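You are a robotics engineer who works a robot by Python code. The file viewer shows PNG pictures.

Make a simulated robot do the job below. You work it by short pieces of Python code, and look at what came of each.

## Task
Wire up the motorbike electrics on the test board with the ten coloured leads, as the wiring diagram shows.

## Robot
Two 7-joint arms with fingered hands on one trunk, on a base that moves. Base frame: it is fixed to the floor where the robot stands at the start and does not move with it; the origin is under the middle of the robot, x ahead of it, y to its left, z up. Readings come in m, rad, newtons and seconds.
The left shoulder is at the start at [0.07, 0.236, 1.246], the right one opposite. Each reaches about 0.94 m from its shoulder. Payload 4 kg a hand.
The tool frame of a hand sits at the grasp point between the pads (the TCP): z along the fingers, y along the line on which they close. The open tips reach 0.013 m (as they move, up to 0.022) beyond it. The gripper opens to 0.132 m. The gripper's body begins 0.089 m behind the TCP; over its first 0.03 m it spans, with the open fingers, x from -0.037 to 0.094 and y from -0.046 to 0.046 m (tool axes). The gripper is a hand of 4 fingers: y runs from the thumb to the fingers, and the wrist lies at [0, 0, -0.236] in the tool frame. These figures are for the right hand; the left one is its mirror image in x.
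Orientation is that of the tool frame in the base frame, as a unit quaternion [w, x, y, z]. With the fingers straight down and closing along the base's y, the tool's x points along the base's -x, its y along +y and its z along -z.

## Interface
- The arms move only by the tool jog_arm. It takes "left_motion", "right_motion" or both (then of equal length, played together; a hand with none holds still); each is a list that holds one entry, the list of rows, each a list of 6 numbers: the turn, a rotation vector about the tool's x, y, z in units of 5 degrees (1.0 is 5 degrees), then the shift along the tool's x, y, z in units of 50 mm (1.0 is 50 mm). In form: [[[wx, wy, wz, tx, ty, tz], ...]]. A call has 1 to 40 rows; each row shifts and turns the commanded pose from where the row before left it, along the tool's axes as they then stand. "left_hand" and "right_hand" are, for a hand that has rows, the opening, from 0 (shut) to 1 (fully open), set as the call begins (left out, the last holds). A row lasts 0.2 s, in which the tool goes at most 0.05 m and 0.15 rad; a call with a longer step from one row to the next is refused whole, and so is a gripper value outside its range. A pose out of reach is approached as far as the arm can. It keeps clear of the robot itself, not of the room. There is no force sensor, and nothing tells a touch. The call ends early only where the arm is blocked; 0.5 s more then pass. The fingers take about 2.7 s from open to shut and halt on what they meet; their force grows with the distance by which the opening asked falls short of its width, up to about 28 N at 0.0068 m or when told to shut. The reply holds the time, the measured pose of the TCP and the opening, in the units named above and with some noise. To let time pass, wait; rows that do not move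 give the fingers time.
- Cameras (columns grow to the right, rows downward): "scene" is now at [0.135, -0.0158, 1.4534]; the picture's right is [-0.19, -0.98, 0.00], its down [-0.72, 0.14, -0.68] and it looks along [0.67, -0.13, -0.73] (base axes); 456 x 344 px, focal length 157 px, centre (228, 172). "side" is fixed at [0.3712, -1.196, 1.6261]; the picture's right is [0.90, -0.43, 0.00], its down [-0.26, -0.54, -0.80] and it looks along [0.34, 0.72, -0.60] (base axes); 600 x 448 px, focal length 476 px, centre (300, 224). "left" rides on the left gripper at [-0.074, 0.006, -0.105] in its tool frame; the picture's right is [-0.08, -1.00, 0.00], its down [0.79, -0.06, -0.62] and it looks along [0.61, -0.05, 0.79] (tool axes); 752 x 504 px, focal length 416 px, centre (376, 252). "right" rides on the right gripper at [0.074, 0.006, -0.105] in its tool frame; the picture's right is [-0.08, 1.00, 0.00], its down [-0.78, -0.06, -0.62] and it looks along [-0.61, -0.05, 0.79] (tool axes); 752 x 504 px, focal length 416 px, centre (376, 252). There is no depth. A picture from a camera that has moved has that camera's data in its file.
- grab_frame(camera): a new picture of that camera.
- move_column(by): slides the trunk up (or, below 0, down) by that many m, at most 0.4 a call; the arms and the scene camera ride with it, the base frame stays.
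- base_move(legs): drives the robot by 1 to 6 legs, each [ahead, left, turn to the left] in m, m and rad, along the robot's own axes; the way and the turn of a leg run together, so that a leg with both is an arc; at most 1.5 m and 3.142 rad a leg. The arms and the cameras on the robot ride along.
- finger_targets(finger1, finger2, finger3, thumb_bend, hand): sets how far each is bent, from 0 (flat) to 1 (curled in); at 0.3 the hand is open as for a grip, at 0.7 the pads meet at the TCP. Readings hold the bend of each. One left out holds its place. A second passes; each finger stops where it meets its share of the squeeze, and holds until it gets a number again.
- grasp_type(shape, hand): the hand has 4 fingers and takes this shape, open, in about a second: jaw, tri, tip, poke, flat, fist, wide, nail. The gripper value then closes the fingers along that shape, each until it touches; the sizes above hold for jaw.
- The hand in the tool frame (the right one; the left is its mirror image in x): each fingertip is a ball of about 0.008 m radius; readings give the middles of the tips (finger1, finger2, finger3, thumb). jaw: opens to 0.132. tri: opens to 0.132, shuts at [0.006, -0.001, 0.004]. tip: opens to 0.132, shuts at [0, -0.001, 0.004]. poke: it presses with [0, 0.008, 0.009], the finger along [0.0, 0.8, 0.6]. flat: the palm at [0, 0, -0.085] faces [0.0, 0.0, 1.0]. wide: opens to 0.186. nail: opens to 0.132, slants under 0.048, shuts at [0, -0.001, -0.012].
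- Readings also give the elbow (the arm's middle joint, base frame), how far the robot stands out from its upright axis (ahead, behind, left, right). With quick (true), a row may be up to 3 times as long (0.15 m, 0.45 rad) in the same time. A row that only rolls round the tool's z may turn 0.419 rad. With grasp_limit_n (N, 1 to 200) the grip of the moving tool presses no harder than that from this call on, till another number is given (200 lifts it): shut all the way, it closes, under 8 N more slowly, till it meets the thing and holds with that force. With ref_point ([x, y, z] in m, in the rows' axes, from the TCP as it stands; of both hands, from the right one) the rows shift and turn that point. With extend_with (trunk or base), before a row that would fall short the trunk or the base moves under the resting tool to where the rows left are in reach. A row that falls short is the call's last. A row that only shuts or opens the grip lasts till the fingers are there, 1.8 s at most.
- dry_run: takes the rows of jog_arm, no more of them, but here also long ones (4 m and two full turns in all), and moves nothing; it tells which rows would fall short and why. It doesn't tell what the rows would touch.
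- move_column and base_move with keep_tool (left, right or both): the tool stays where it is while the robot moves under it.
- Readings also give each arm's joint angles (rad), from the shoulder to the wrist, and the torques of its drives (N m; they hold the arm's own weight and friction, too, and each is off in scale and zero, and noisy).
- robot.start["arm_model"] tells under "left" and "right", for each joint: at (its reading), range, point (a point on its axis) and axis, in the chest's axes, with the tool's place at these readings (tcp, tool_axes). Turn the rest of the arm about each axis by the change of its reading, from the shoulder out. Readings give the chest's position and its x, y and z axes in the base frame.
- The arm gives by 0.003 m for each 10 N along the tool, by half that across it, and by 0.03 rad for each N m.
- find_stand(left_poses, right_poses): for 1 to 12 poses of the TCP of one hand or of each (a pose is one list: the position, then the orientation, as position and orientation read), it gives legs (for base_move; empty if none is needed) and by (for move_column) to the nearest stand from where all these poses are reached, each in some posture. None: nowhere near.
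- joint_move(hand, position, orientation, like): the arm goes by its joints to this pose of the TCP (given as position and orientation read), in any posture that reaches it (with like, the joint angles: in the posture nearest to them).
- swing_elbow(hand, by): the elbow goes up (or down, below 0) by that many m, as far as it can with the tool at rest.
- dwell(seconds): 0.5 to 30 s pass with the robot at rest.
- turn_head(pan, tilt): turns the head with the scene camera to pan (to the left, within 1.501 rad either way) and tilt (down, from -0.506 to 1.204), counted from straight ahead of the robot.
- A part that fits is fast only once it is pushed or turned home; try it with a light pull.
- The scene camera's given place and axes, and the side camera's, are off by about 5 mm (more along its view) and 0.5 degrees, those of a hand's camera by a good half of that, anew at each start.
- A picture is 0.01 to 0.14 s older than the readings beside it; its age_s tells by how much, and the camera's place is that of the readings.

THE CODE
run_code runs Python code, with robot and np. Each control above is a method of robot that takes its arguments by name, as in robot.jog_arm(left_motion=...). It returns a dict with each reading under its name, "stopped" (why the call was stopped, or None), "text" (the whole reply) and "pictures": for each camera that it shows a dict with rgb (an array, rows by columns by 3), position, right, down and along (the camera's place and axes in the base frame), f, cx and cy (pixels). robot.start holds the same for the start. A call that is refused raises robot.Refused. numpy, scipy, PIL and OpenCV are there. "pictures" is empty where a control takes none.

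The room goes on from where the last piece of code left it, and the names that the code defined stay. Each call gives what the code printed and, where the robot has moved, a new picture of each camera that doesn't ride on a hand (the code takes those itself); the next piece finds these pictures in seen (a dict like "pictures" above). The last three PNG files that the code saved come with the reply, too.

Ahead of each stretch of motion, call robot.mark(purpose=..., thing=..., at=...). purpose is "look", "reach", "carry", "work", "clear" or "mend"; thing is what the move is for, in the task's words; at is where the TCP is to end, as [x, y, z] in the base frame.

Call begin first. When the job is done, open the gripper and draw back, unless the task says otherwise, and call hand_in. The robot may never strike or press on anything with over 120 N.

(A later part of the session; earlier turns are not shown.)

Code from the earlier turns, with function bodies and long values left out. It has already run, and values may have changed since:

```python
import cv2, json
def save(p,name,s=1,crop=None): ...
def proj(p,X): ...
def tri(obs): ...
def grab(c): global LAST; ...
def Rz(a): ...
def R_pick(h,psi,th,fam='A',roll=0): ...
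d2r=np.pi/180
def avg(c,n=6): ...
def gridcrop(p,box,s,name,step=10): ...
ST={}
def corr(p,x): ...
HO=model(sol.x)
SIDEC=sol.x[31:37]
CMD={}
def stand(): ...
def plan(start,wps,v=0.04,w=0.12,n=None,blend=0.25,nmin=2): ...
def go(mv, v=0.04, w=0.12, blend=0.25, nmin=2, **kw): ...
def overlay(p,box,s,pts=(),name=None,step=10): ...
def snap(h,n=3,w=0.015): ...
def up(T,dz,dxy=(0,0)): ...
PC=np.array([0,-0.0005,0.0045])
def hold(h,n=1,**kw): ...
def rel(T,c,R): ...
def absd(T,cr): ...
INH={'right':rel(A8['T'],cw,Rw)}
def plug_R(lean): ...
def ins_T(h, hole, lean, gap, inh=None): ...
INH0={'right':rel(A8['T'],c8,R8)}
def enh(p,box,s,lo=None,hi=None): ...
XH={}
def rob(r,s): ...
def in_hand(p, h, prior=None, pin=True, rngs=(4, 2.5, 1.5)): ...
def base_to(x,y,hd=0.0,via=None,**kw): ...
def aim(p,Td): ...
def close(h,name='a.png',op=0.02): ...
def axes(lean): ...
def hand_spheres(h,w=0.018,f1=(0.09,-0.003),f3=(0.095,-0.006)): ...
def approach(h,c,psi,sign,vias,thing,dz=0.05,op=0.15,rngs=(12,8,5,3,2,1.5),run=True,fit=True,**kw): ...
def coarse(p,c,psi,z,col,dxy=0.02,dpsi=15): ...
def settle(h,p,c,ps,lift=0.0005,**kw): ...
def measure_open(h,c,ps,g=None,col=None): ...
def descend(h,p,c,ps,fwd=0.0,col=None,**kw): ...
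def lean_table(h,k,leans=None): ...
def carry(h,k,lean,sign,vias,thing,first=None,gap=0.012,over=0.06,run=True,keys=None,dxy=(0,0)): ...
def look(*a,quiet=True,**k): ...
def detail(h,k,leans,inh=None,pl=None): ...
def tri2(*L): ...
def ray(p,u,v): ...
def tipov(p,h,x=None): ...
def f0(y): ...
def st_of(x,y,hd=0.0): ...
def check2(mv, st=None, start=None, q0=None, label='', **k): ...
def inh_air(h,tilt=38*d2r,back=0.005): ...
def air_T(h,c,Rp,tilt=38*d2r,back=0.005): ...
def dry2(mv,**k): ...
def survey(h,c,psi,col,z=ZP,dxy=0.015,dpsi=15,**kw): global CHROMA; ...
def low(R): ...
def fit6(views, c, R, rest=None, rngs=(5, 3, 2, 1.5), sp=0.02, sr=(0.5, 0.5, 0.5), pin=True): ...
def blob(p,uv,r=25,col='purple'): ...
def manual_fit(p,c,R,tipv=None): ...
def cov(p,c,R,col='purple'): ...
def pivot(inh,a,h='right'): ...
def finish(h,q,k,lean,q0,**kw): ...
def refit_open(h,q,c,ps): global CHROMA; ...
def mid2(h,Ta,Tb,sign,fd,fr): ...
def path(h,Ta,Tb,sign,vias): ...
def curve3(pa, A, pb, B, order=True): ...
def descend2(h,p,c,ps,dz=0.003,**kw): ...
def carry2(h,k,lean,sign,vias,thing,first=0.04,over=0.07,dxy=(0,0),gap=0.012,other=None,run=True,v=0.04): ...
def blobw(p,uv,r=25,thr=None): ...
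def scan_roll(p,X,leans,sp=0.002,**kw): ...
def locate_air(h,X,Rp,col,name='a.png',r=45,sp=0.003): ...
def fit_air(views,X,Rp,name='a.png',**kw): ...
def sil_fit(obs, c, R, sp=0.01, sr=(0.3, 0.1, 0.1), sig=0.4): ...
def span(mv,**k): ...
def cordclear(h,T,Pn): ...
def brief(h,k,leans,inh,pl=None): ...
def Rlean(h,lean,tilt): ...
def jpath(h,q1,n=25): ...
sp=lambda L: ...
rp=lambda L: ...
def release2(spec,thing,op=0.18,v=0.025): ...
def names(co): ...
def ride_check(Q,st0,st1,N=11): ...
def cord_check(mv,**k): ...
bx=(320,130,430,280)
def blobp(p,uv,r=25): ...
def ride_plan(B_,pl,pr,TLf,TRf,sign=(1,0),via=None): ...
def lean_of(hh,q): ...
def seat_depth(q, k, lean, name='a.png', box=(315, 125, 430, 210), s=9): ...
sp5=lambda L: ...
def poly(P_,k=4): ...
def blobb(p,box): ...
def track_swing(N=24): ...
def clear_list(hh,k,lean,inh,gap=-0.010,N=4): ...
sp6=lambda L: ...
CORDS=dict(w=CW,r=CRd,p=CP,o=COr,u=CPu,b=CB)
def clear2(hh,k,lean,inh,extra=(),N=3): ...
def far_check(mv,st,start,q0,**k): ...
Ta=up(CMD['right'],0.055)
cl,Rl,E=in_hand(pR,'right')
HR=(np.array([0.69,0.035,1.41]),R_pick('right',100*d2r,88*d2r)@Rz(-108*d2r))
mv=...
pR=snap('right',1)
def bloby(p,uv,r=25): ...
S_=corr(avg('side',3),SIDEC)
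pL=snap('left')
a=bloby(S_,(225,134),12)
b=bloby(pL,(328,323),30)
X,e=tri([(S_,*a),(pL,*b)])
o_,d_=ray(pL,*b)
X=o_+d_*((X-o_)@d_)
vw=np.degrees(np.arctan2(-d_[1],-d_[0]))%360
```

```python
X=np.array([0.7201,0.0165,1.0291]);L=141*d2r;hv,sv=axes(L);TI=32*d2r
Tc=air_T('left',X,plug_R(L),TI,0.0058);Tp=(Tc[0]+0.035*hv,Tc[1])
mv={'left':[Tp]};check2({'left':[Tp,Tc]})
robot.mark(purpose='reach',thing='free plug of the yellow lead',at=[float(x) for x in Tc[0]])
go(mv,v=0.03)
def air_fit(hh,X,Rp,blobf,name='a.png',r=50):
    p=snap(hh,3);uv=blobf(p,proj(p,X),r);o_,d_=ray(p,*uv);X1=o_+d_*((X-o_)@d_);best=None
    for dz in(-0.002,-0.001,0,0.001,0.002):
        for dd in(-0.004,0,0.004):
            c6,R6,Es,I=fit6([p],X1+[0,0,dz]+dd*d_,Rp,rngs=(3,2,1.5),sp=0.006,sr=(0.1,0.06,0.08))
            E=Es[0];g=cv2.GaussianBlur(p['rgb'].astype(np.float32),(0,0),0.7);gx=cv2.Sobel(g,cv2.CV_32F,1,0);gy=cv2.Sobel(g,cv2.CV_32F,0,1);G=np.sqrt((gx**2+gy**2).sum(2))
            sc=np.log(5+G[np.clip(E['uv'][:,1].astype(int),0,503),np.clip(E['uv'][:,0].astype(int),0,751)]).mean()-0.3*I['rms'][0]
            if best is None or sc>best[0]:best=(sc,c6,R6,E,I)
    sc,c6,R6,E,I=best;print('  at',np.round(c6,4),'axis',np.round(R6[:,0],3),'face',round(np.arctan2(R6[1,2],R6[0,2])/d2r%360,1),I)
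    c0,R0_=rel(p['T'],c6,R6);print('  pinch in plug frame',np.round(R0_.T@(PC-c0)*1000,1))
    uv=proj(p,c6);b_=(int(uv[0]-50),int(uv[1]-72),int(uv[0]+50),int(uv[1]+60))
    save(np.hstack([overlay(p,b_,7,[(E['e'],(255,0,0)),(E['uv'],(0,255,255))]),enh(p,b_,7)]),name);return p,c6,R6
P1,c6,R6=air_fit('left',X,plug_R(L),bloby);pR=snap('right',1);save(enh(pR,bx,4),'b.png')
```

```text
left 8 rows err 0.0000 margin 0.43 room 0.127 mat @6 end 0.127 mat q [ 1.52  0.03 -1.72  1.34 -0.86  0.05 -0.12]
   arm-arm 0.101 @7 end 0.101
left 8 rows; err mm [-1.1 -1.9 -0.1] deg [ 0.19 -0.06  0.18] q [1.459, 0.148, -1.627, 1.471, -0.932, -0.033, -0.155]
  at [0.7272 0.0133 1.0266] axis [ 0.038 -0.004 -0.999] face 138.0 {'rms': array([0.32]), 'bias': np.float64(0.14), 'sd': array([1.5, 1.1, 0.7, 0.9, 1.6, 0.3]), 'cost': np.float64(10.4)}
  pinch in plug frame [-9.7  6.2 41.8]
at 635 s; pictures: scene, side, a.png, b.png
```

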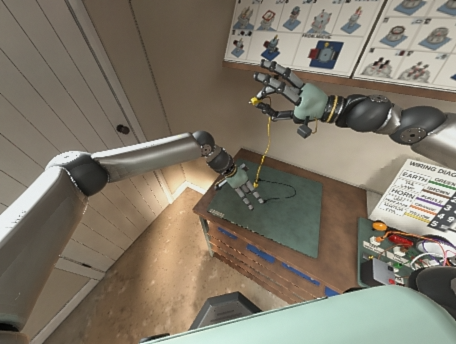

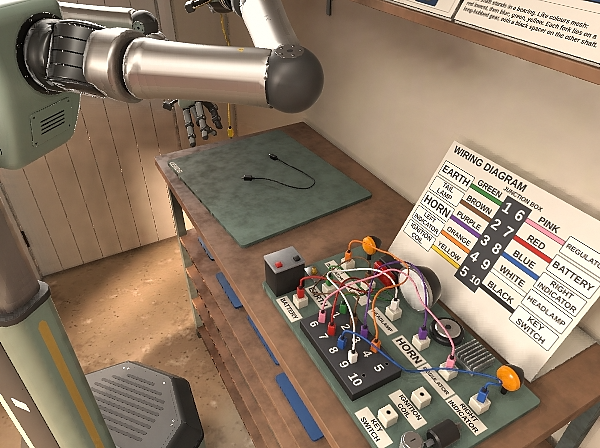

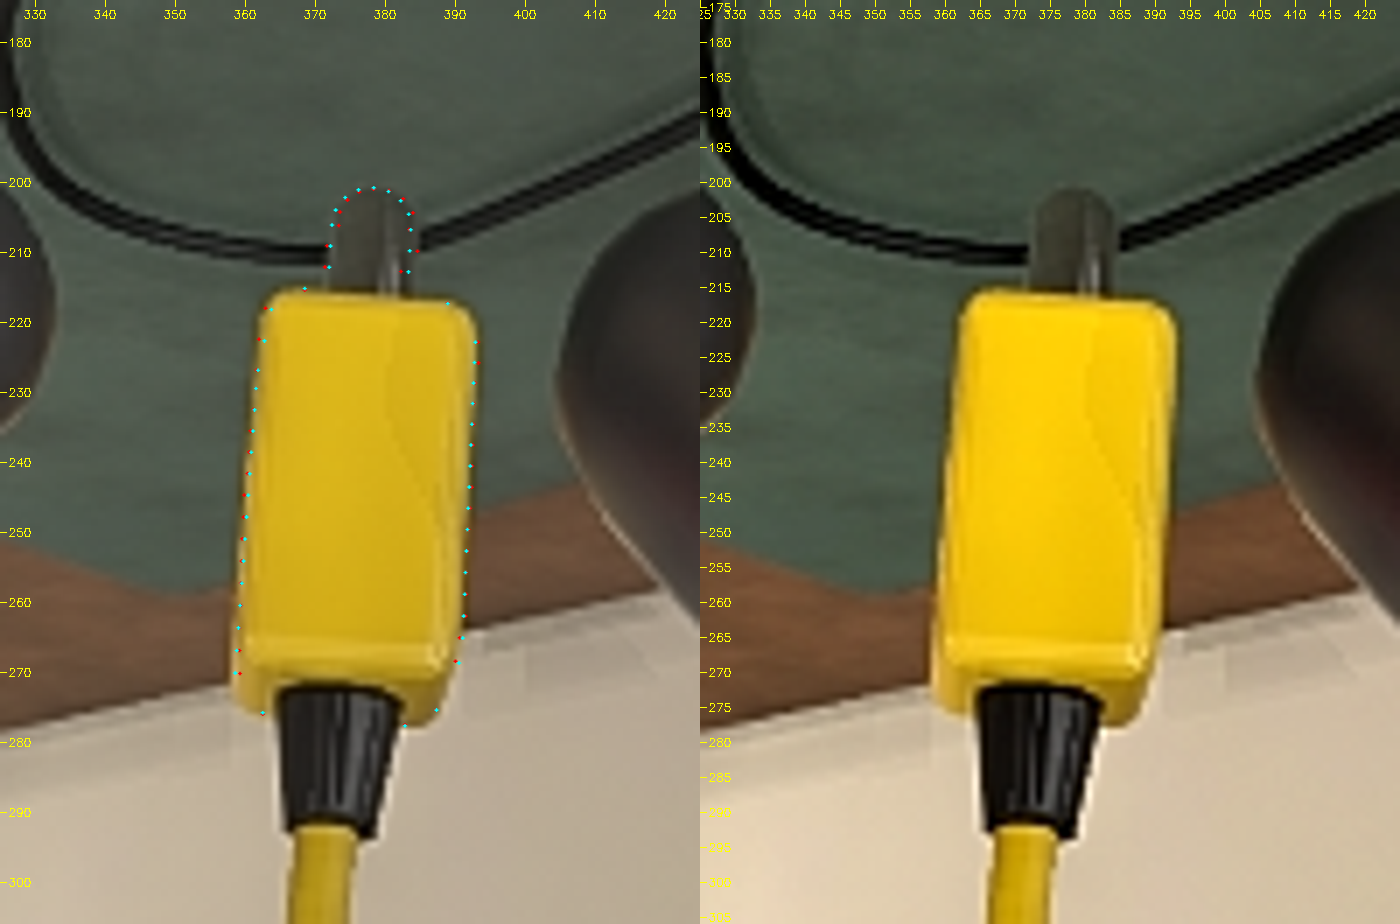

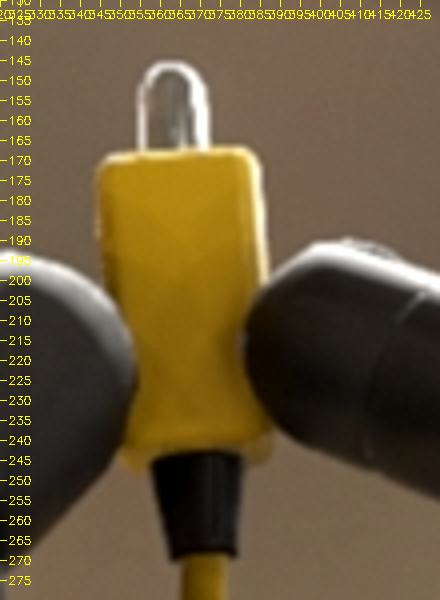

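```python
R6=Rz(-2*d2r)@R6;Tc=aim(P1,air_T('left',c6+0.001*hv,R6,TI,0.0062));go({'left':[Tc]},v=0.012)
P3,c3,R3=air_fit('left',c6,R6,bloby,r=60)
def catch(hh,P3,c3,R3,name='b.png'):
    c0,R0_=rel(P3['T'],c3,R3);dd=R0_.T@(PC-c0)*1000
    if not(-8.3<dd[0]<-4 and abs(dd[1])<2.2 and -0.5<dd[2]<3):print('not centred');return None
    hold(hh,1,**{hh+'_hand':0.02});P5=snap(hh);print(ST[hh+'_opening']);INH0[hh]=INH[hh]=(c0,R0_);XH[hh]=np.zeros(6)
    cl,Rl,E=in_hand(P5,hh,rngs=(7,4,2.5,1.5));print(np.round(E['x']*[1e3,1e3,1e3,57,57,57],1),E['rms'],E['bias'])
    save(np.hstack([overlay(P5,bx,6,[(E['e'],(255,0,0)),(E['uv'],(0,255,255))]),enh(P5,bx,6)]),name);return P5
P5=catch('left',P3,c3,R3)
```

```text
left 6 rows; err mm [ 0.4 -0.7 -0.3] deg [ 0.29 -0.02  0.09] q [1.456, 0.037, -1.644, 1.299, -0.89, 0.051, -0.283]
  at [0.727  0.0148 1.0275] axis [ 0.054  0.002 -0.999] face 142.9 {'rms': array([0.35]), 'bias': np.float64(0.23), 'sd': array([0.8, 0.7, 0.5, 0.6, 1.2, 0.2]), 'cost': np.float64(8.8)}
  pinch in plug frame [-4.8 -1.1 -0.6]
not centred
at 637 s; pictures: scene, side, a.png
```

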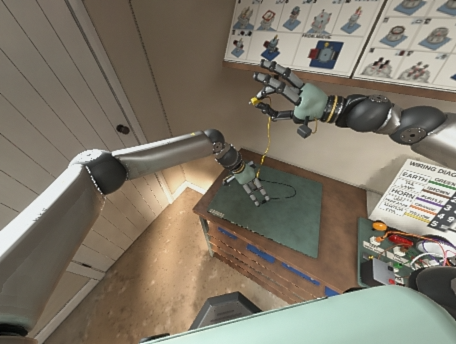

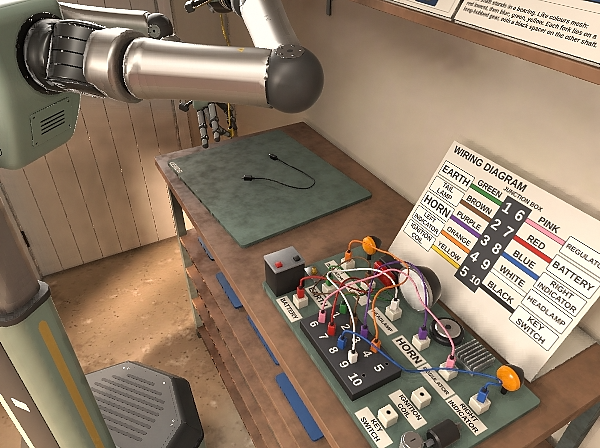

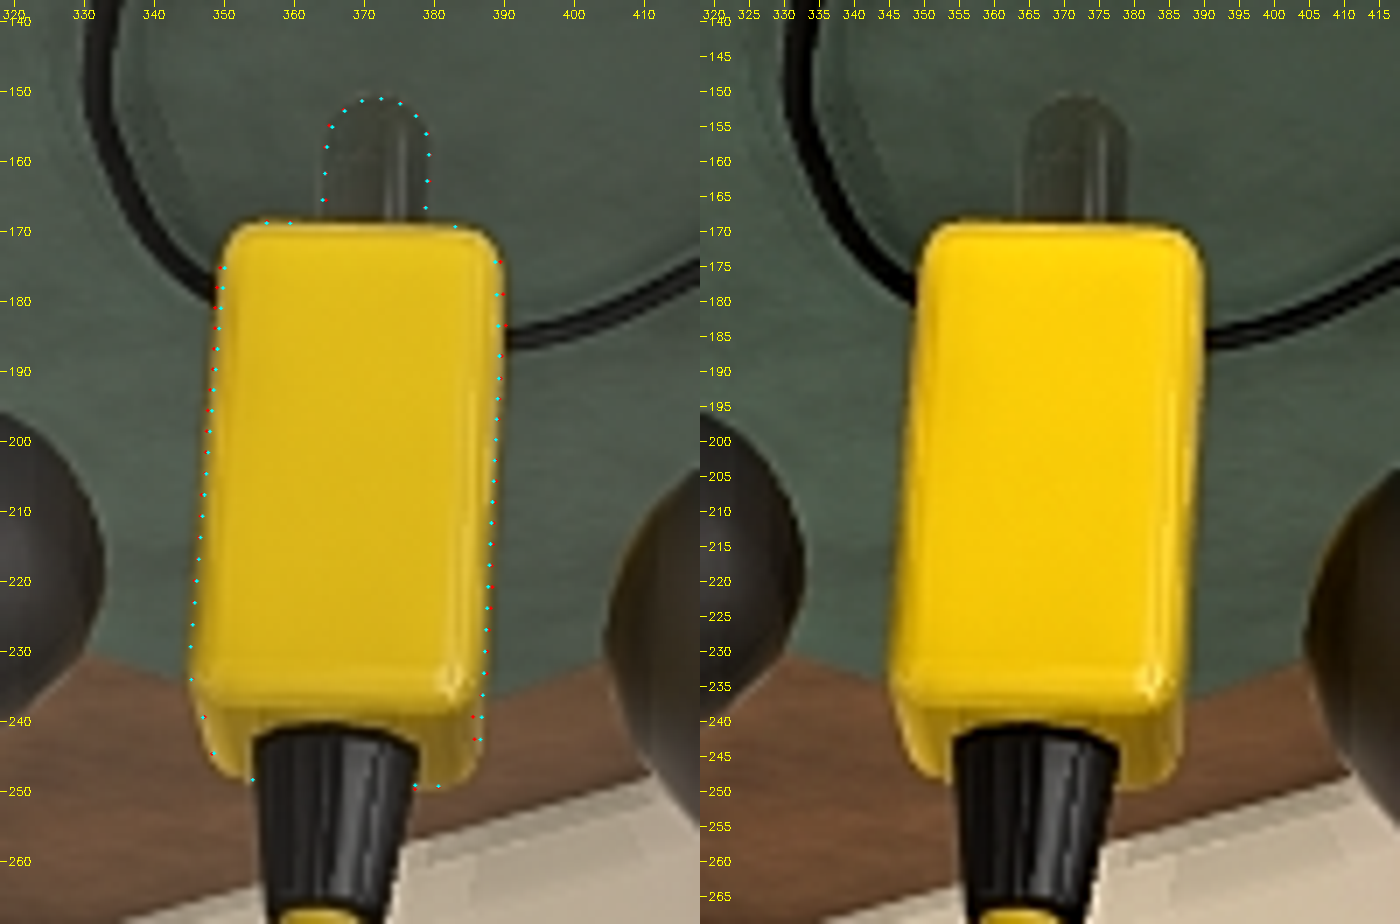

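```python
print(L, np.rad2deg(L))
hv,sv=axes(L)
Td=air_T('left',c3,R3,TI,0.0062)
print(Td[0]-P3['T'][0], hv)
```

```text
2.4609142453120048 141.0
[-0.0014 -0.0008  0.0013] [-0.7771  0.6293  0.    ]
at 637 s; pictures: none, as the robot has not moved
```

```python
Td=aim(P3,air_T('left',c3+0.0012*hv,R3,TI,0.0062))
robot.mark(purpose='reach',thing='yellow lead, hanging plug',at=[round(float(x),3) for x in Td[0]])
go({'left':[Td]},v=0.006)
P3,c3,R3=air_fit('left',c3,R3,bloby,r=60)
```

```text
left 2 rows; err mm [-0.2  0.5  0.2] deg [-0.17 -0.19  0.1 ] q [1.452, 0.072, -1.642, 1.393, -0.86, -0.061, -0.148]
  at [0.7261 0.0158 1.0271] axis [ 0.047  0.004 -0.999] face 139.3 {'rms': array([0.31]), 'bias': np.float64(0.25), 'sd': array([1. , 0.7, 0.6, 0.6, 1.2, 0.2]), 'cost': np.float64(9.6)}
  pinch in plug frame [-7.4 -0.5  1.2]
at 638 s; pictures: scene, side, a.png
```

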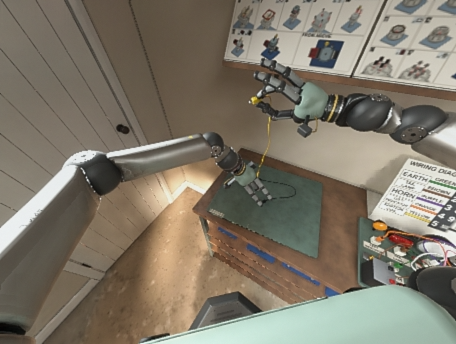

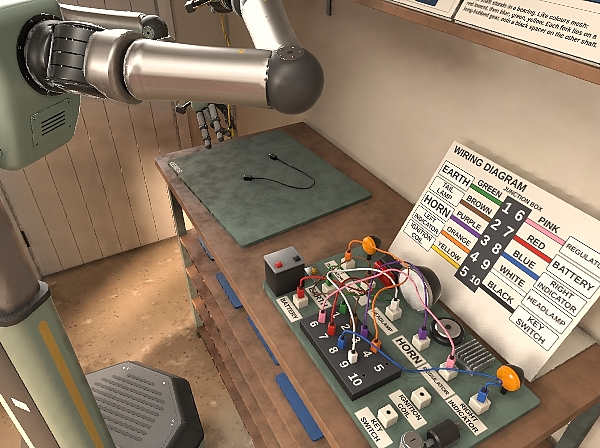

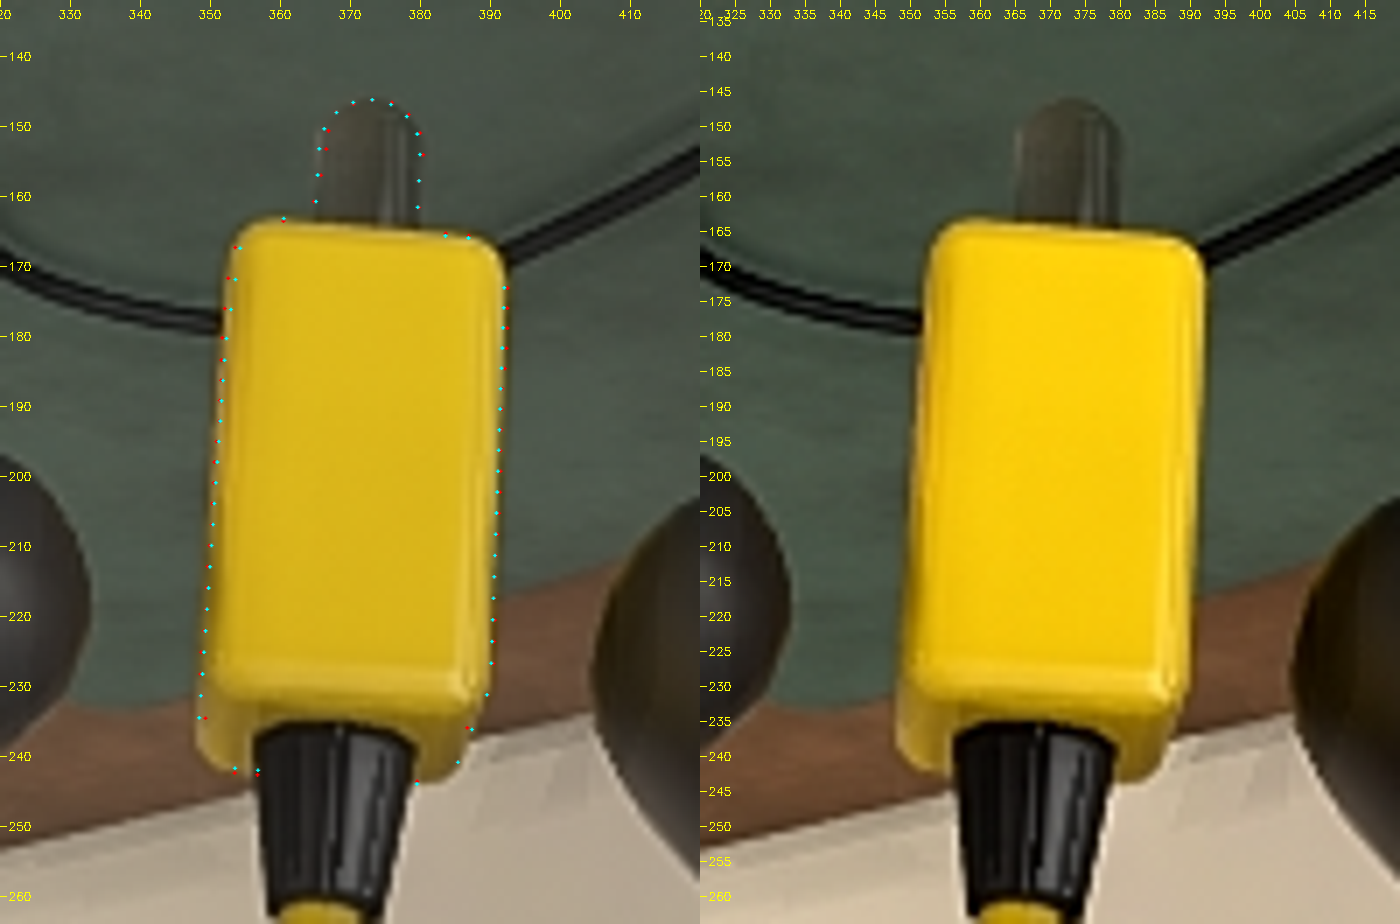

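```python
P5=catch('left',P3,c3,R3)
```

```text
0.0098
[-1.1  0.3  0.  -0.3  0.  -1.4] 0.3281220700139869 0.6118848551671314
at 641 s; pictures: scene, side, b.png
```

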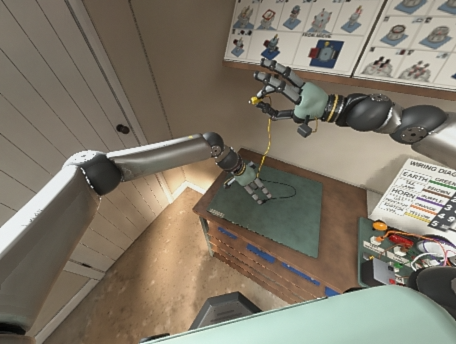

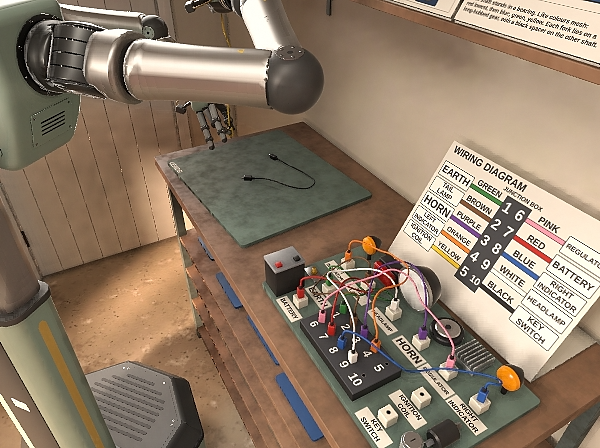

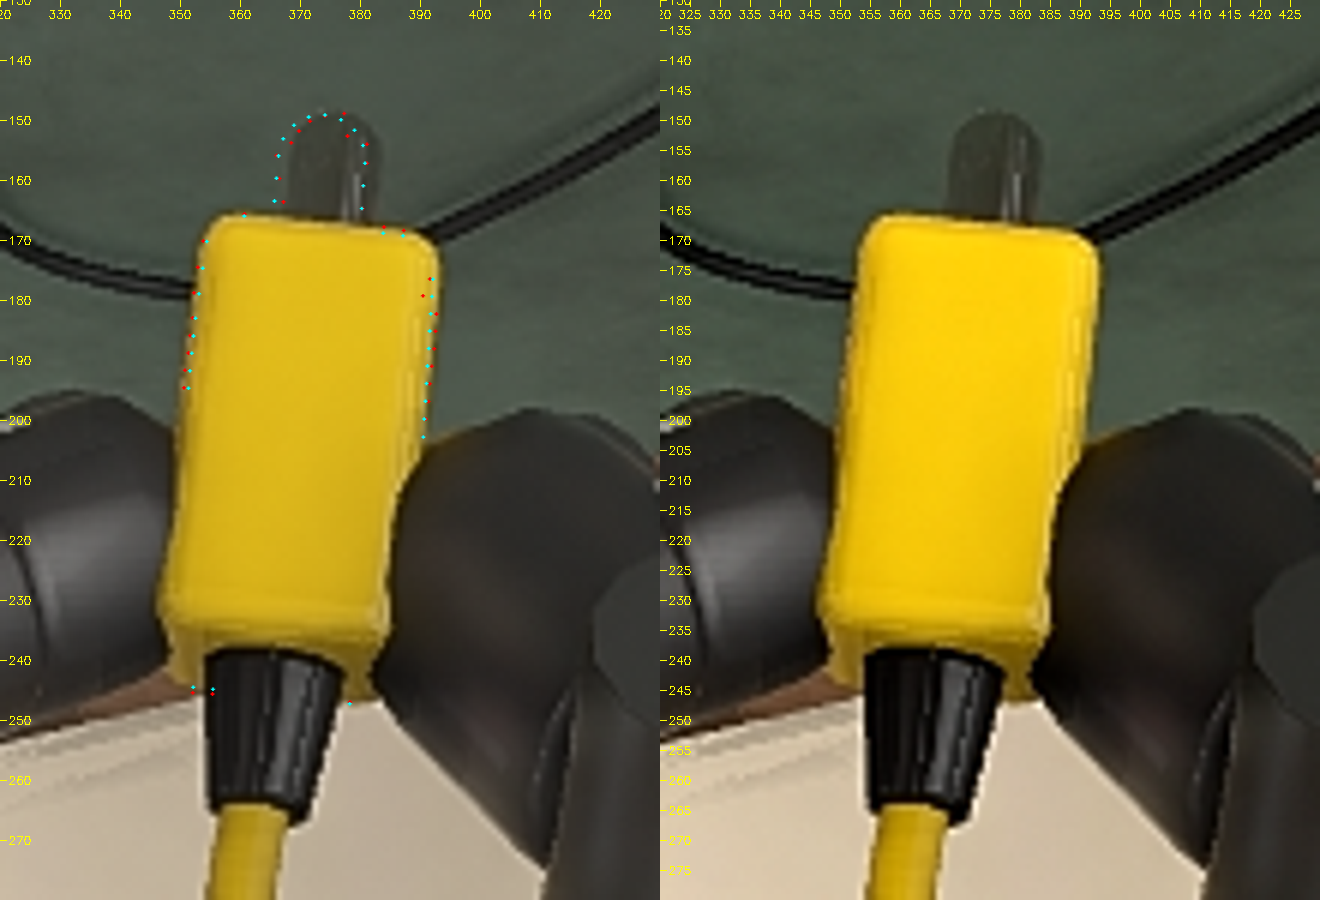

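```python
XH['left']=XH['left']+np.array([0,0,0,0,0,-0.03])
cl,Rl,E=in_hand(P5,'left',rngs=(4,3,2.5,1.5));print(np.round(E['x']*[1e3,1e3,1e3,57,57,57],1),E['rms'],E['bias'])
PR=snap('right',3)
save(np.hstack([overlay(P5,bx,5,[(E['e'],(255,0,0)),(E['uv'],(0,255,255))]),enh(PR,bx,5)]),'a.png')
```

```text
[-1.1  0.3  0.  -0.3  0.  -1.4] 0.3312837769656162 0.6122817543039184
at 641 s; pictures: a.png
```

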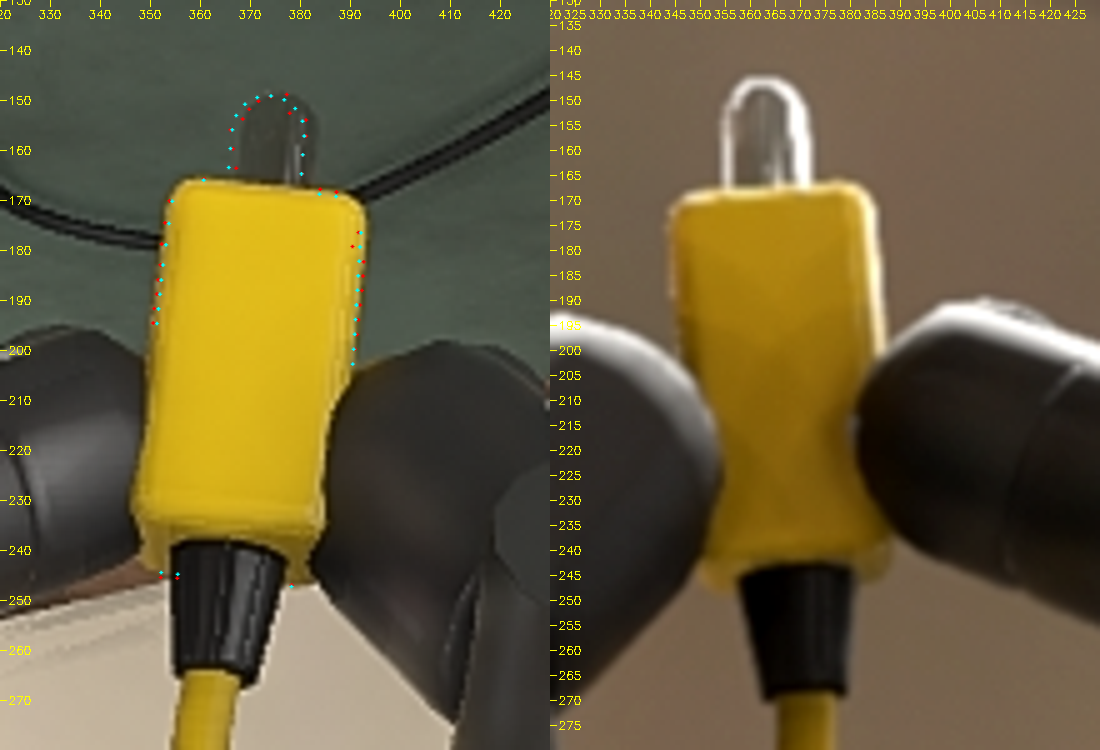

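```python
for hh in('left','right'):
    c_,R_=absd(CMD[hh],INH[hh]);print(hh,np.round(CMD[hh][0],3),'plug axis',np.round(R_[:,0],2),'tool z',np.round(CMD[hh][1][:,2],2))
for ln in(270,280,287,295,305):clear2('right','J5',ln,INH['right'])
for ln in(60,70,82,95,110,130):clear2('left','COIL',ln,INH['left'],extra=['J5'])
for ln in(200,215,228,240,255,270,287):clear2('right','COIL',ln,INH['right'])
for ln in(100,115,131,145,160):clear2('left','J5',ln,INH['left'],extra=['COIL'])
```

```text
left [0.723 0.017 1.038] plug axis [ 0.06  0.02 -1.  ] tool z [ 0.47 -0.32 -0.82]
right [0.69  0.035 1.41 ] plug axis [-0.72  0.64 -0.26] tool z [-0.17  0.98 -0.03]
  r J5 270 [(-3, 'jbox', 'idle'), (19, 'board', 'idle'), (22, 'coil', 'cam')] {}
  r J5 280 [(7, 'jbox', 'idle'), (18, 'sKEY', 'idle'), (19, 'board', 'idle')] {}
  r J5 287 [(8, 'jbox', 'thumb'), (11, 'sKEY', 'idle'), (19, 'board', 'idle')] {}
  r J5 295 [(4, 'sKEY', 'idle'), (8, 'jbox', 'thumb'), (17, 'rRIND', 'cam')] {}
  r J5 305 [(-3, 'sKEY', 'idle'), (8, 'jbox', 'thumb'), (10, 'rRIND', 'cam')] {'b': 0}
  l COIL 60 [(0, 'jbox', 'idle'), (4, 'rJ5', 'idle'), (8, 'pJ5', 'idle')] {'p': -2, 'b': -6}
  l COIL 70 [(4, 'jbox', 'idle'), (12, 'rJ5', 'idle'), (17, 'pJ5', 'idle')] {'b': 2}
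  l COIL 82 [(13, 'sKEY', 'idle'), (16, 'jbox', 'idle'), (20, 'rREG', 'thumb')] {}
  l COIL 95 [(0, 'sKEY', 'idle'), (17, 'key', 'idle'), (22, 'board', 'idle')] {'o': 0}
  l COIL 110 [(0, 'sKEY', 'idle'), (7, 'key', 'idle'), (21, 'rJ9', 'cam')] {'w': 0}
  l COIL 130 [(-1, 'key', 'idle'), (10, 'coil', 'idle'), (13, 'sKEY', 'idle')] {}
  r COIL 200 [(-3, 'jbox', 'idle'), (7, 'coil', 'thumb'), (15, 'pJ9', 'idle')] {'b': -5}
  r COIL 215 [(-2, 'jbox', 'idle'), (7, 'coil', 'thumb'), (19, 'board', 'idle')] {'b': 1}
  r COIL 228 [(8, 'coil', 'thumb'), (11, 'sKEY', 'idle'), (12, 'jbox', 'idle')] {}
  r COIL 240 [(1, 'sKEY', 'idle'), (11, 'coil', 'thumb'), (19, 'board', 'idle')] {}
  r COIL 255 [(-3, 'sKEY', 'idle'), (12, 'key', 'idle'), (15, 'coil', 'thumb')] {}
  r COIL 270 [(-1, 'key', 'idle'), (4, 'sKEY', 'idle'), (16, 'coil', 'idle')] {}
  r COIL 287 [(-13, 'key', 'idle'), (5, 'coil', 'idle'), (19, 'board', 'idle')] {}
  l J5 100 [(0, 'jbox', 'idle'), (1, 'rJ9', 'idle'), (5, 'pJ9', 'idle')] {'w': -13, 'r': -9, 'p': -8}
  l J5 115 [(0, 'jbox', 'idle'), (8, 'pJ4', 'thumb'), (11, 'rJ4', 'thumb')] {'r': -4}
  l J5 131 [(1, 'pJ4', 'thumb'), (2, 'rJ4', 'thumb'), (7, 'jbox', 'idle')] {'o': -1}
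  l J5 145 [(-6, 'rJ4', 'thumb'), (-4, 'pJ4', 'thumb'), (8, 'sKEY', 'idle')] {'o': -11}
  l J5 160 [(-11, 'rJ4', 'thumb'), (-7, 'pJ4', 'thumb'), (0, 'sKEY', 'idle')] {'o': -10, 'b': -1}
at 641 s; pictures: none, as the robot has not moved
```

```python
def cordside(mv,**k):
    k.setdefault('w',0.14);n=max(len(plan(CMD[h],wp,**k)) for h,wp in mv.items())
    P_={h:(plan(CMD[h],mv[h],n=n,**k) if h in mv else [CMD[h]]*n) for h in('left','right')}
    for i in list(range(0,n,3))+[n-1]:
        cr,Rr=absd(P_['right'][i],INH['right']);cl,Rl=absd(P_['left'][i],INH['left']);a=-Rr[:,0];d=cl-cr
        print('   %2d rear az %4.0f el %3.0f | left az %4.0f dist %.3f dz %.3f'%(i,np.arctan2(a[1],a[0])/d2r,np.arcsin(a[2])/d2r,np.arctan2(d[1],d[0])/d2r,np.hypot(d[0],d[1]),d[2]))
for B_ in[(0.18,-0.70,0),(0.21,-0.70,-6*d2r),(0.15,-0.70,0)]:
    TRf=ins_T('right',HO['J5'],287*d2r,0.014)
    TLf=(np.array([0.86,-0.65,1.10]),ins_T('left',HO['COIL'],105*d2r,0.014)[1])
    print(B_)
    mv=ride_plan(B_,(0.865,-0.68,1.15),(0.715,-0.81,1.15),TLf,TRf,sign=(0,-1),via={'left':(0.05,-0.03,0.0),'right':(-0.02,0,0.0)})
cordside(mv)
```

```text
(0.18, -0.7, 0)
[0.663 0.28  1.15 ] [0.644 0.082 1.15 ]
 left 17 rows err 0.0000 margin 0.47 room 0.134 mat @1 end 0.242 mat q [ 1.78  0.41 -1.82  1.26 -0.9   0.44 -0.22]
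 right 17 rows err 0.0000 margin 0.29 room 0.085 shelf @13 end 0.096 shelf q [ 1.81  0.71 -1.86  1.54 -1.07  0.81 -0.93]
   arm-arm 0.049 @13 end 0.070
  span now 0.374 max 0.364 end 0.198
  ride {'left': [(np.float64(0.0795), 'shelf'), np.float64(0.115)], 'right': [(np.float64(0.0795), 'shelf'), np.float64(0.132)]}
 left 7 rows err 0.0000 margin 0.57 room 0.080 shelf @1 end 0.095 head q [ 1.72  0.48 -1.88  1.3  -0.82  0.41 -0.25]
 right 7 rows err 0.0000 margin 0.44 room 0.030 rJ4 @5 end 0.025 pJ4 q [ 1.5   0.5  -2.01  1.21 -0.81  0.75 -1.05]
   arm-arm 0.074 @0 end 0.110
(0.21, -0.7, -0.10471975511965978)
[0.591 0.304 1.15 ] [0.592 0.106 1.15 ]
 left 17 rows err 0.0000 margin 0.48 room 0.135 mat @1 end 0.250 table q [ 1.79  0.65 -1.79  1.54 -0.92  0.32 -0.12]
 right 17 rows err 0.0000 margin 0.29 room 0.115 shelf @11 end 0.137 shelf q [ 1.8   0.61 -1.84  1.57 -1.04  0.8  -0.89]
   arm-arm 0.049 @13 end 0.070
  span now 0.374 max 0.363 end 0.198
  ride {'left': [(np.float64(0.0795), 'shelf'), np.float64(0.115)], 'right': [(np.float64(0.0953), 'shelf'), np.float64(0.135)]}
 left 7 rows err 0.0000 margin 0.55 room 0.080 shelf @1 end 0.095 head q [ 1.73  0.72 -1.85  1.57 -0.84  0.29 -0.18]
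 right 7 rows err 0.0000 margin 0.47 room 0.030 rJ4 @5 end 0.025 pJ4 q [ 1.5   0.4  -2.01  1.24 -0.8   0.73 -1.03]
   arm-arm 0.074 @0 end 0.110
(0.15, -0.7, 0)
[0.685 0.3   1.15 ] [0.666 0.103 1.15 ]
 left 17 rows err 0.0000 margin 0.47 room 0.134 mat @1 end 0.242 shelf q [ 1.77  0.32 -1.86  1.07 -0.9   0.53 -0.28]
 right 17 rows err 0.0000 margin 0.29 room 0.067 shelf @13 end 0.076 shelf q [ 1.84  0.62 -1.95  1.39 -1.04  0.89 -0.97]
   arm-arm 0.049 @13 end 0.070
  span now 0.374 max 0.364 end 0.198
  ride {'left': [(np.float64(0.0795), 'shelf'), np.float64(0.115)], 'right': [(np.float64(0.0641), 'shelf'), np.float64(0.131)]}
 left 7 rows err 0.0000 margin 0.57 room 0.080 shelf @1 end 0.095 head q [ 1.71  0.39 -1.91  1.13 -0.82  0.5  -0.3 ]
 right 7 rows err 0.0000 margin 0.46 room 0.030 rJ4 @5 end 0.025 pJ4 q [ 1.5   0.4  -2.06  1.03 -0.8   0.86 -1.08]
   arm-arm 0.074 @0 end 0.110
    0 rear az  -40 el  17 | left az  -31 dist 0.049 dz -0.369
    3 rear az  -33 el  34 | left az   10 dist 0.073 dz -0.295
    6 rear az  -26 el  52 | left az   32 dist 0.106 dz -0.218
    9 rear az  -17 el  66 | left az   53 dist 0.125 dz -0.146
   12 rear az   -7 el  77 | left az   70 dist 0.153 dz -0.076
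   15 rear az    2 el  88 | left az   81 dist 0.187 dz -0.011
   16 rear az   31 el  90 | left az   82 dist 0.193 dz -0.001
at 641 s; pictures: none, as the robot has not moved
```

```python
for B_ in[(0.18,-0.70,0),(0.21,-0.70,-6*d2r),(0.20,-0.72,0)]:
    st1=st_of(*B_);print(B_)
    TRf=ins_T('right',HO['J5'],287*d2r,-0.010)
    TLw=(np.array([0.86,-0.65,1.10]),ins_T('left',HO['COIL'],105*d2r,0.014)[1])
    TLc=ins_T('left',HO['COIL'],82*d2r,0.014)
    TRb=(TRf[0]+[-0.08,-0.17,0.14],TRf[1])
    q0={'left':[1.72,0.48,-1.88,1.3,-0.82,0.41,-0.25],'right':[1.5,0.5,-2.01,1.21,-0.81,0.75,-1.05]}
    Q=check2({'right':[up(TRf,0.05),TRb]},st1,{'left':TLw,'right':TRf},q0)
    Q=check2({'left':[(np.array([0.85,-0.80,1.06]),TLc[1]),up(TLc,0.05),TLc]},st1,{'left':TLw,'right':TRb},Q)
```

```text
(0.18, -0.7, 0)
 right 8 rows err 0.0000 margin 0.37 room 0.037 rJ4 @1 end 0.130 key q [ 1.83  0.99 -2.09  1.6  -1.1   0.82 -1.25]
   arm-arm 0.115 @0 end 0.258
 left 10 rows err 0.0000 margin 0.42 room 0.046 rREG @8 end 0.033 sCOIL q [ 1.46  0.02 -1.92  1.06 -0.72  0.39 -0.46]
   arm-arm 0.082 @7 end 0.102
(0.21, -0.7, -0.10471975511965978)
 right 8 rows err 0.0000 margin 0.41 room 0.037 rJ4 @1 end 0.130 key q [ 1.81  0.89 -2.07  1.64 -1.06  0.81 -1.21]
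   arm-arm 0.064 @1 end 0.209
 left 10 rows err 0.0000 margin 0.64 room 0.046 rREG @8 end 0.033 sCOIL q [ 1.46  0.25 -1.88  1.35 -0.71  0.22 -0.37]
   arm-arm 0.082 @7 end 0.102
(0.2, -0.72, 0)
 right 8 rows err 0.0000 margin 0.39 room 0.037 rJ4 @1 end 0.130 key q [ 1.8   1.03 -2.03  1.71 -1.08  0.75 -1.17]
   arm-arm 0.100 @0 end 0.245
 left 10 rows err 0.0000 margin 0.52 room 0.046 rREG @8 end 0.033 sCOIL q [ 1.46  0.12 -1.9   1.22 -0.72  0.31 -0.44]
   arm-arm 0.082 @7 end 0.102
at 641 s; pictures: none, as the robot has not moved
```

```python
B_=(0.19,-0.71,0)
TRf=ins_T('right',HO['J5'],287*d2r,0.014)
TLf=(np.array([0.86,-0.66,1.10]),ins_T('left',HO['COIL'],105*d2r,0.014)[1])
mv=ride_plan(B_,(0.87,-0.69,1.15),(0.715,-0.815,1.15),TLf,TRf,sign=(0,-1),via={'left':(0.05,-0.02,0.0),'right':(-0.02,-0.005,0.0)})
robot.mark(purpose='carry',thing='yellow lead',at=[round(float(x),3) for x in TRf[0]])
go(mv,v=0.025,w=0.11)
a=snap('right');b=snap('left')
save(np.hstack([a['rgb'],b['rgb']]),'a.png');save(np.hstack([enh(a,bx,5),enh(b,bx,5)]),'b.png')
```

```text
[0.66  0.276 1.15 ] [0.633 0.079 1.15 ]
 left 17 rows err 0.0000 margin 0.47 room 0.133 mat @1 end 0.242 mat q [ 1.78  0.42 -1.82  1.29 -0.9   0.43 -0.21]
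 right 17 rows err 0.0000 margin 0.29 room 0.093 shelf @12 end 0.105 shelf q [ 1.79  0.73 -1.82  1.58 -1.08  0.78 -0.9 ]
   arm-arm 0.051 @13 end 0.067
  span now 0.374 max 0.364 end 0.199
  ride {'left': [(np.float64(0.0753), 'shelf'), np.float64(0.118)], 'right': [(np.float64(0.0867), 'shelf'), np.float64(0.132)]}
 left 7 rows err 0.0000 margin 0.57 room 0.078 shelf @1 end 0.095 head q [ 1.72  0.5  -1.87  1.36 -0.82  0.38 -0.23]
 right 7 rows err 0.0000 margin 0.43 room 0.031 rJ4 @5 end 0.025 pJ4 q [ 1.49  0.51 -1.98  1.26 -0.81  0.71 -1.02]
   arm-arm 0.070 @0 end 0.100
left 21 rows; err mm [ 1.   0.9 -0.4] deg [-0.09 -0.39 -0.04] q [1.663, 0.438, -1.581, 1.265, -1.086, 0.305, -0.316]
right 21 rows; err mm [-0.2  0.4 -1.6] deg [-0.01 -0.04  0.09] q [1.658, 0.74, -1.595, 1.573, -1.26, 0.684, -0.97]
at 646 s; pictures: scene, side, a.png, b.png
```

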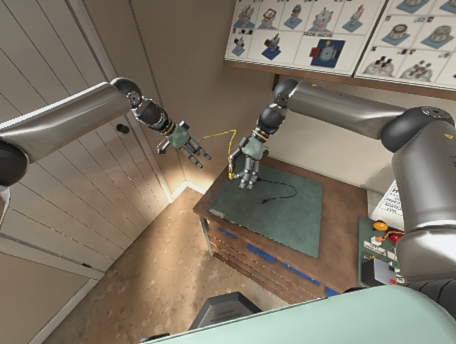

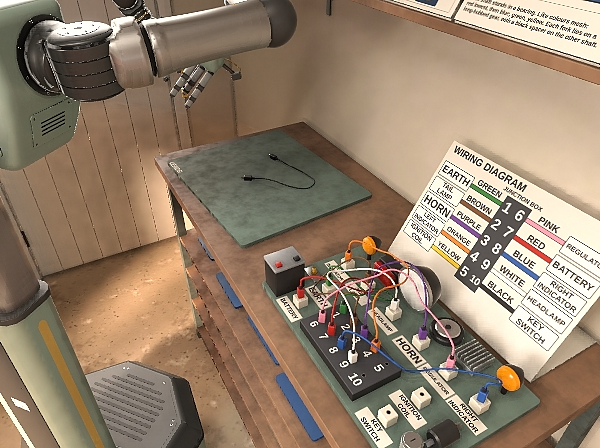

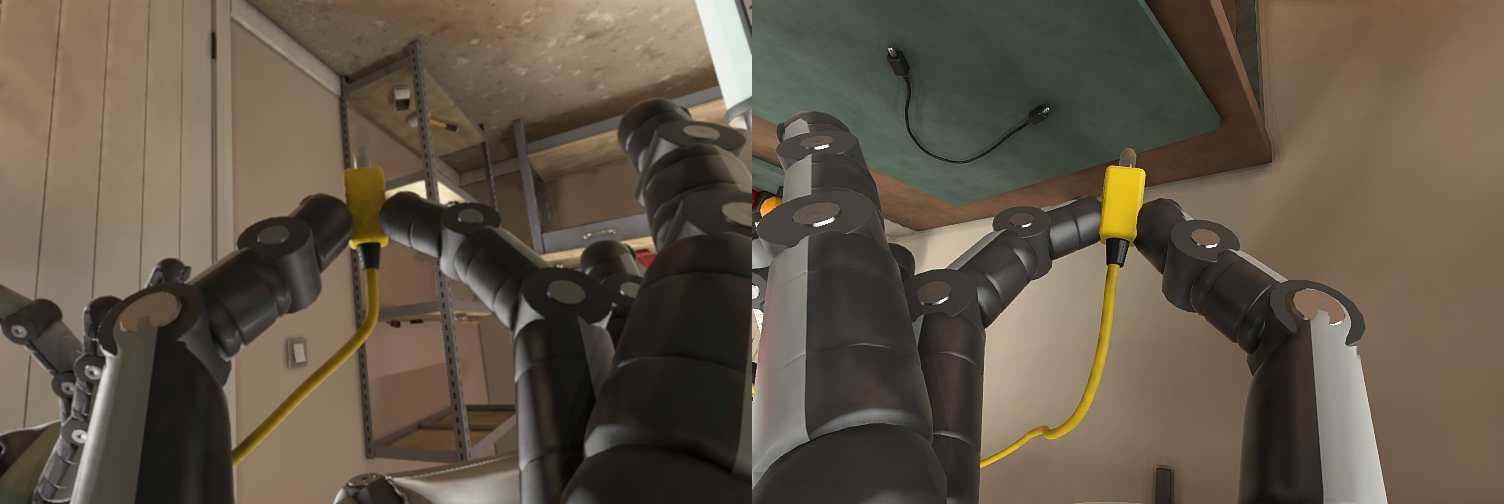

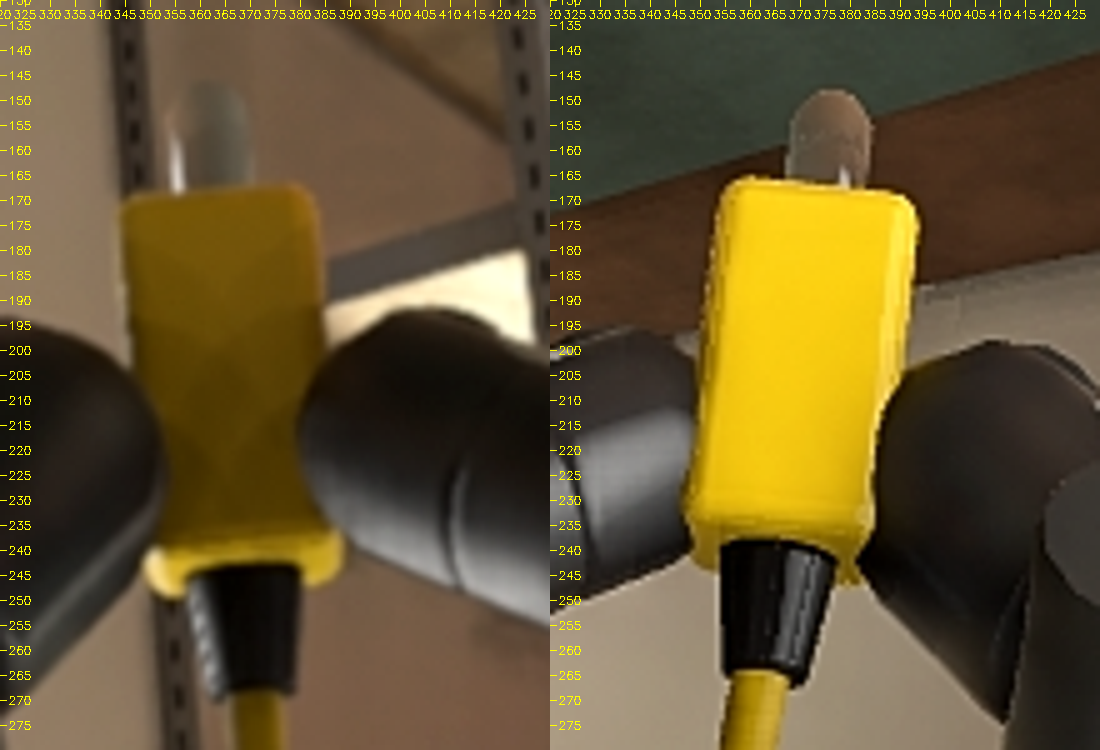

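```python
Qn={hh:np.array(ST[hh+'_joint angles']) for hh in('left','right')}
ride_check(Qn,stand(),st_of(*B_));print(ST['right_elbow'] if 'right_elbow' in ST else [k for k in ST])
robot.mark(purpose='carry',thing='yellow lead',at=[round(float(x),3) for x in TRf[0]])
r=base_to(*B_,via=(0.17,-0.45,0.36));print(r['stopped'])
a=snap('right');b=snap('left')
save(np.hstack([a['rgb'],b['rgb']]),'a.png')
mv={'right':[up(TRf,0.07),TRf],'left':[TLf]}
check2(mv);span(mv);cord_check(mv)
```

```text
ride {'left': [(np.float64(0.0797), 'shelf'), np.float64(0.12)], 'right': [(np.float64(0.0888), 'shelf'), np.float64(0.135)]}
[0.7369, -0.2908, 1.3967]
base [0.1833, -0.7184, -0.005] t 649.7
None
 right 7 rows err 0.0000 margin 0.29 room 0.031 rJ4 @5 end 0.025 pJ4 q [ 1.47  0.48 -1.94  1.23 -0.85  0.7  -1.04]
 left 7 rows err 0.0000 margin 0.41 room 0.084 shelf @1 end 0.095 head q [ 1.67  0.53 -1.77  1.34 -0.91  0.36 -0.3 ]
   arm-arm 0.064 @1 end 0.100
  span now 0.200 max 0.222 end 0.222
  cords right [165, 138, 104, 71, 35, 9, 0]
  cords left [118, 109, 97, 86, 75, 67, 63]
at 650 s; pictures: scene, side, a.png
```

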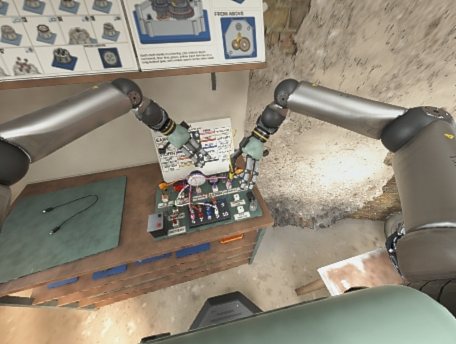

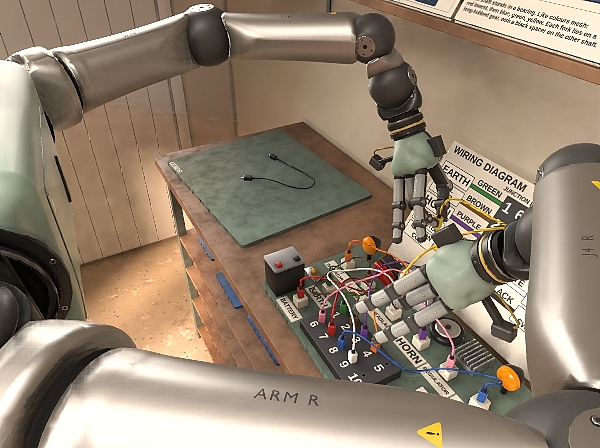

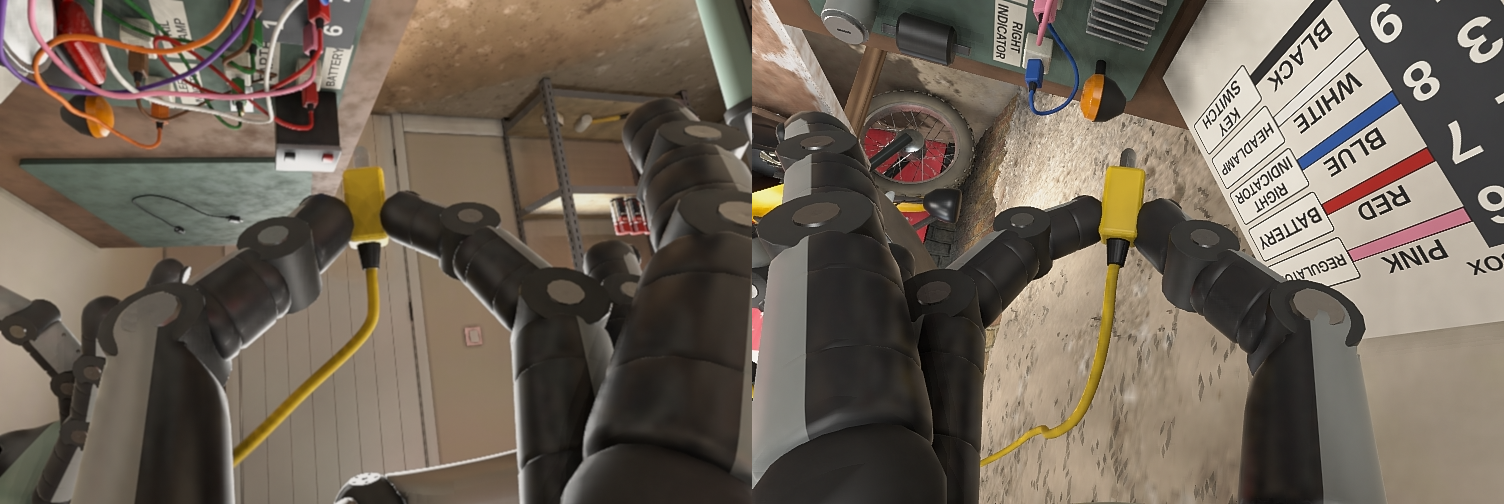

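```python
K='J5';lean=287*d2r;hv,sv=axes(lean)
Tm=(TRf[0]+[0.003,0.004,0.040],TRf[1])
robot.mark(purpose='carry',thing='yellow lead, plug to terminal 5',at=[round(float(x),3) for x in TRf[0]])
go({'right':[up(Tm,0.05),Tm],'left':[TLf]},v=0.03)
a=snap('right',2)
pts=np.array([HO['J5']+[0,0,z] for z in np.arange(0,0.05,0.005)])
b_=(250,0,520,270)
save(np.hstack([overlay(a,b_,3,[(np.array([proj(a,x) for x in pts]),(255,0,0)),(np.array([proj(a,x) for x in CORDS['b']]),(0,255,255))])]),'a.png')
d=np.linalg.norm(CORDS['b'][:,:2]-HO['J5'][:2],axis=1);i=d.argmin();print(np.round(CORDS['b'][max(0,i-6):i+7:2],3))
```

```text
right 8 rows; err mm [ 0.1 -1.2  0. ] deg [-0.12 -0.03 -0.3 ] q [1.44, 0.524, -1.712, 1.26, -1.082, 0.607, -1.117]
left 8 rows; err mm [-0.2  0.6 -0.4] deg [-0.19 -0.04  0.15] q [1.581, 0.543, -1.597, 1.33, -1.03, 0.271, -0.374]
[[ 0.707 -0.744  0.968]
 [ 0.715 -0.758  0.966]
 [ 0.722 -0.772  0.962]
 [ 0.73  -0.785  0.957]
 [ 0.737 -0.799  0.951]
 [ 0.744 -0.813  0.945]
 [ 0.751 -0.811  0.936]]
at 653 s; pictures: scene, side, a.png
```

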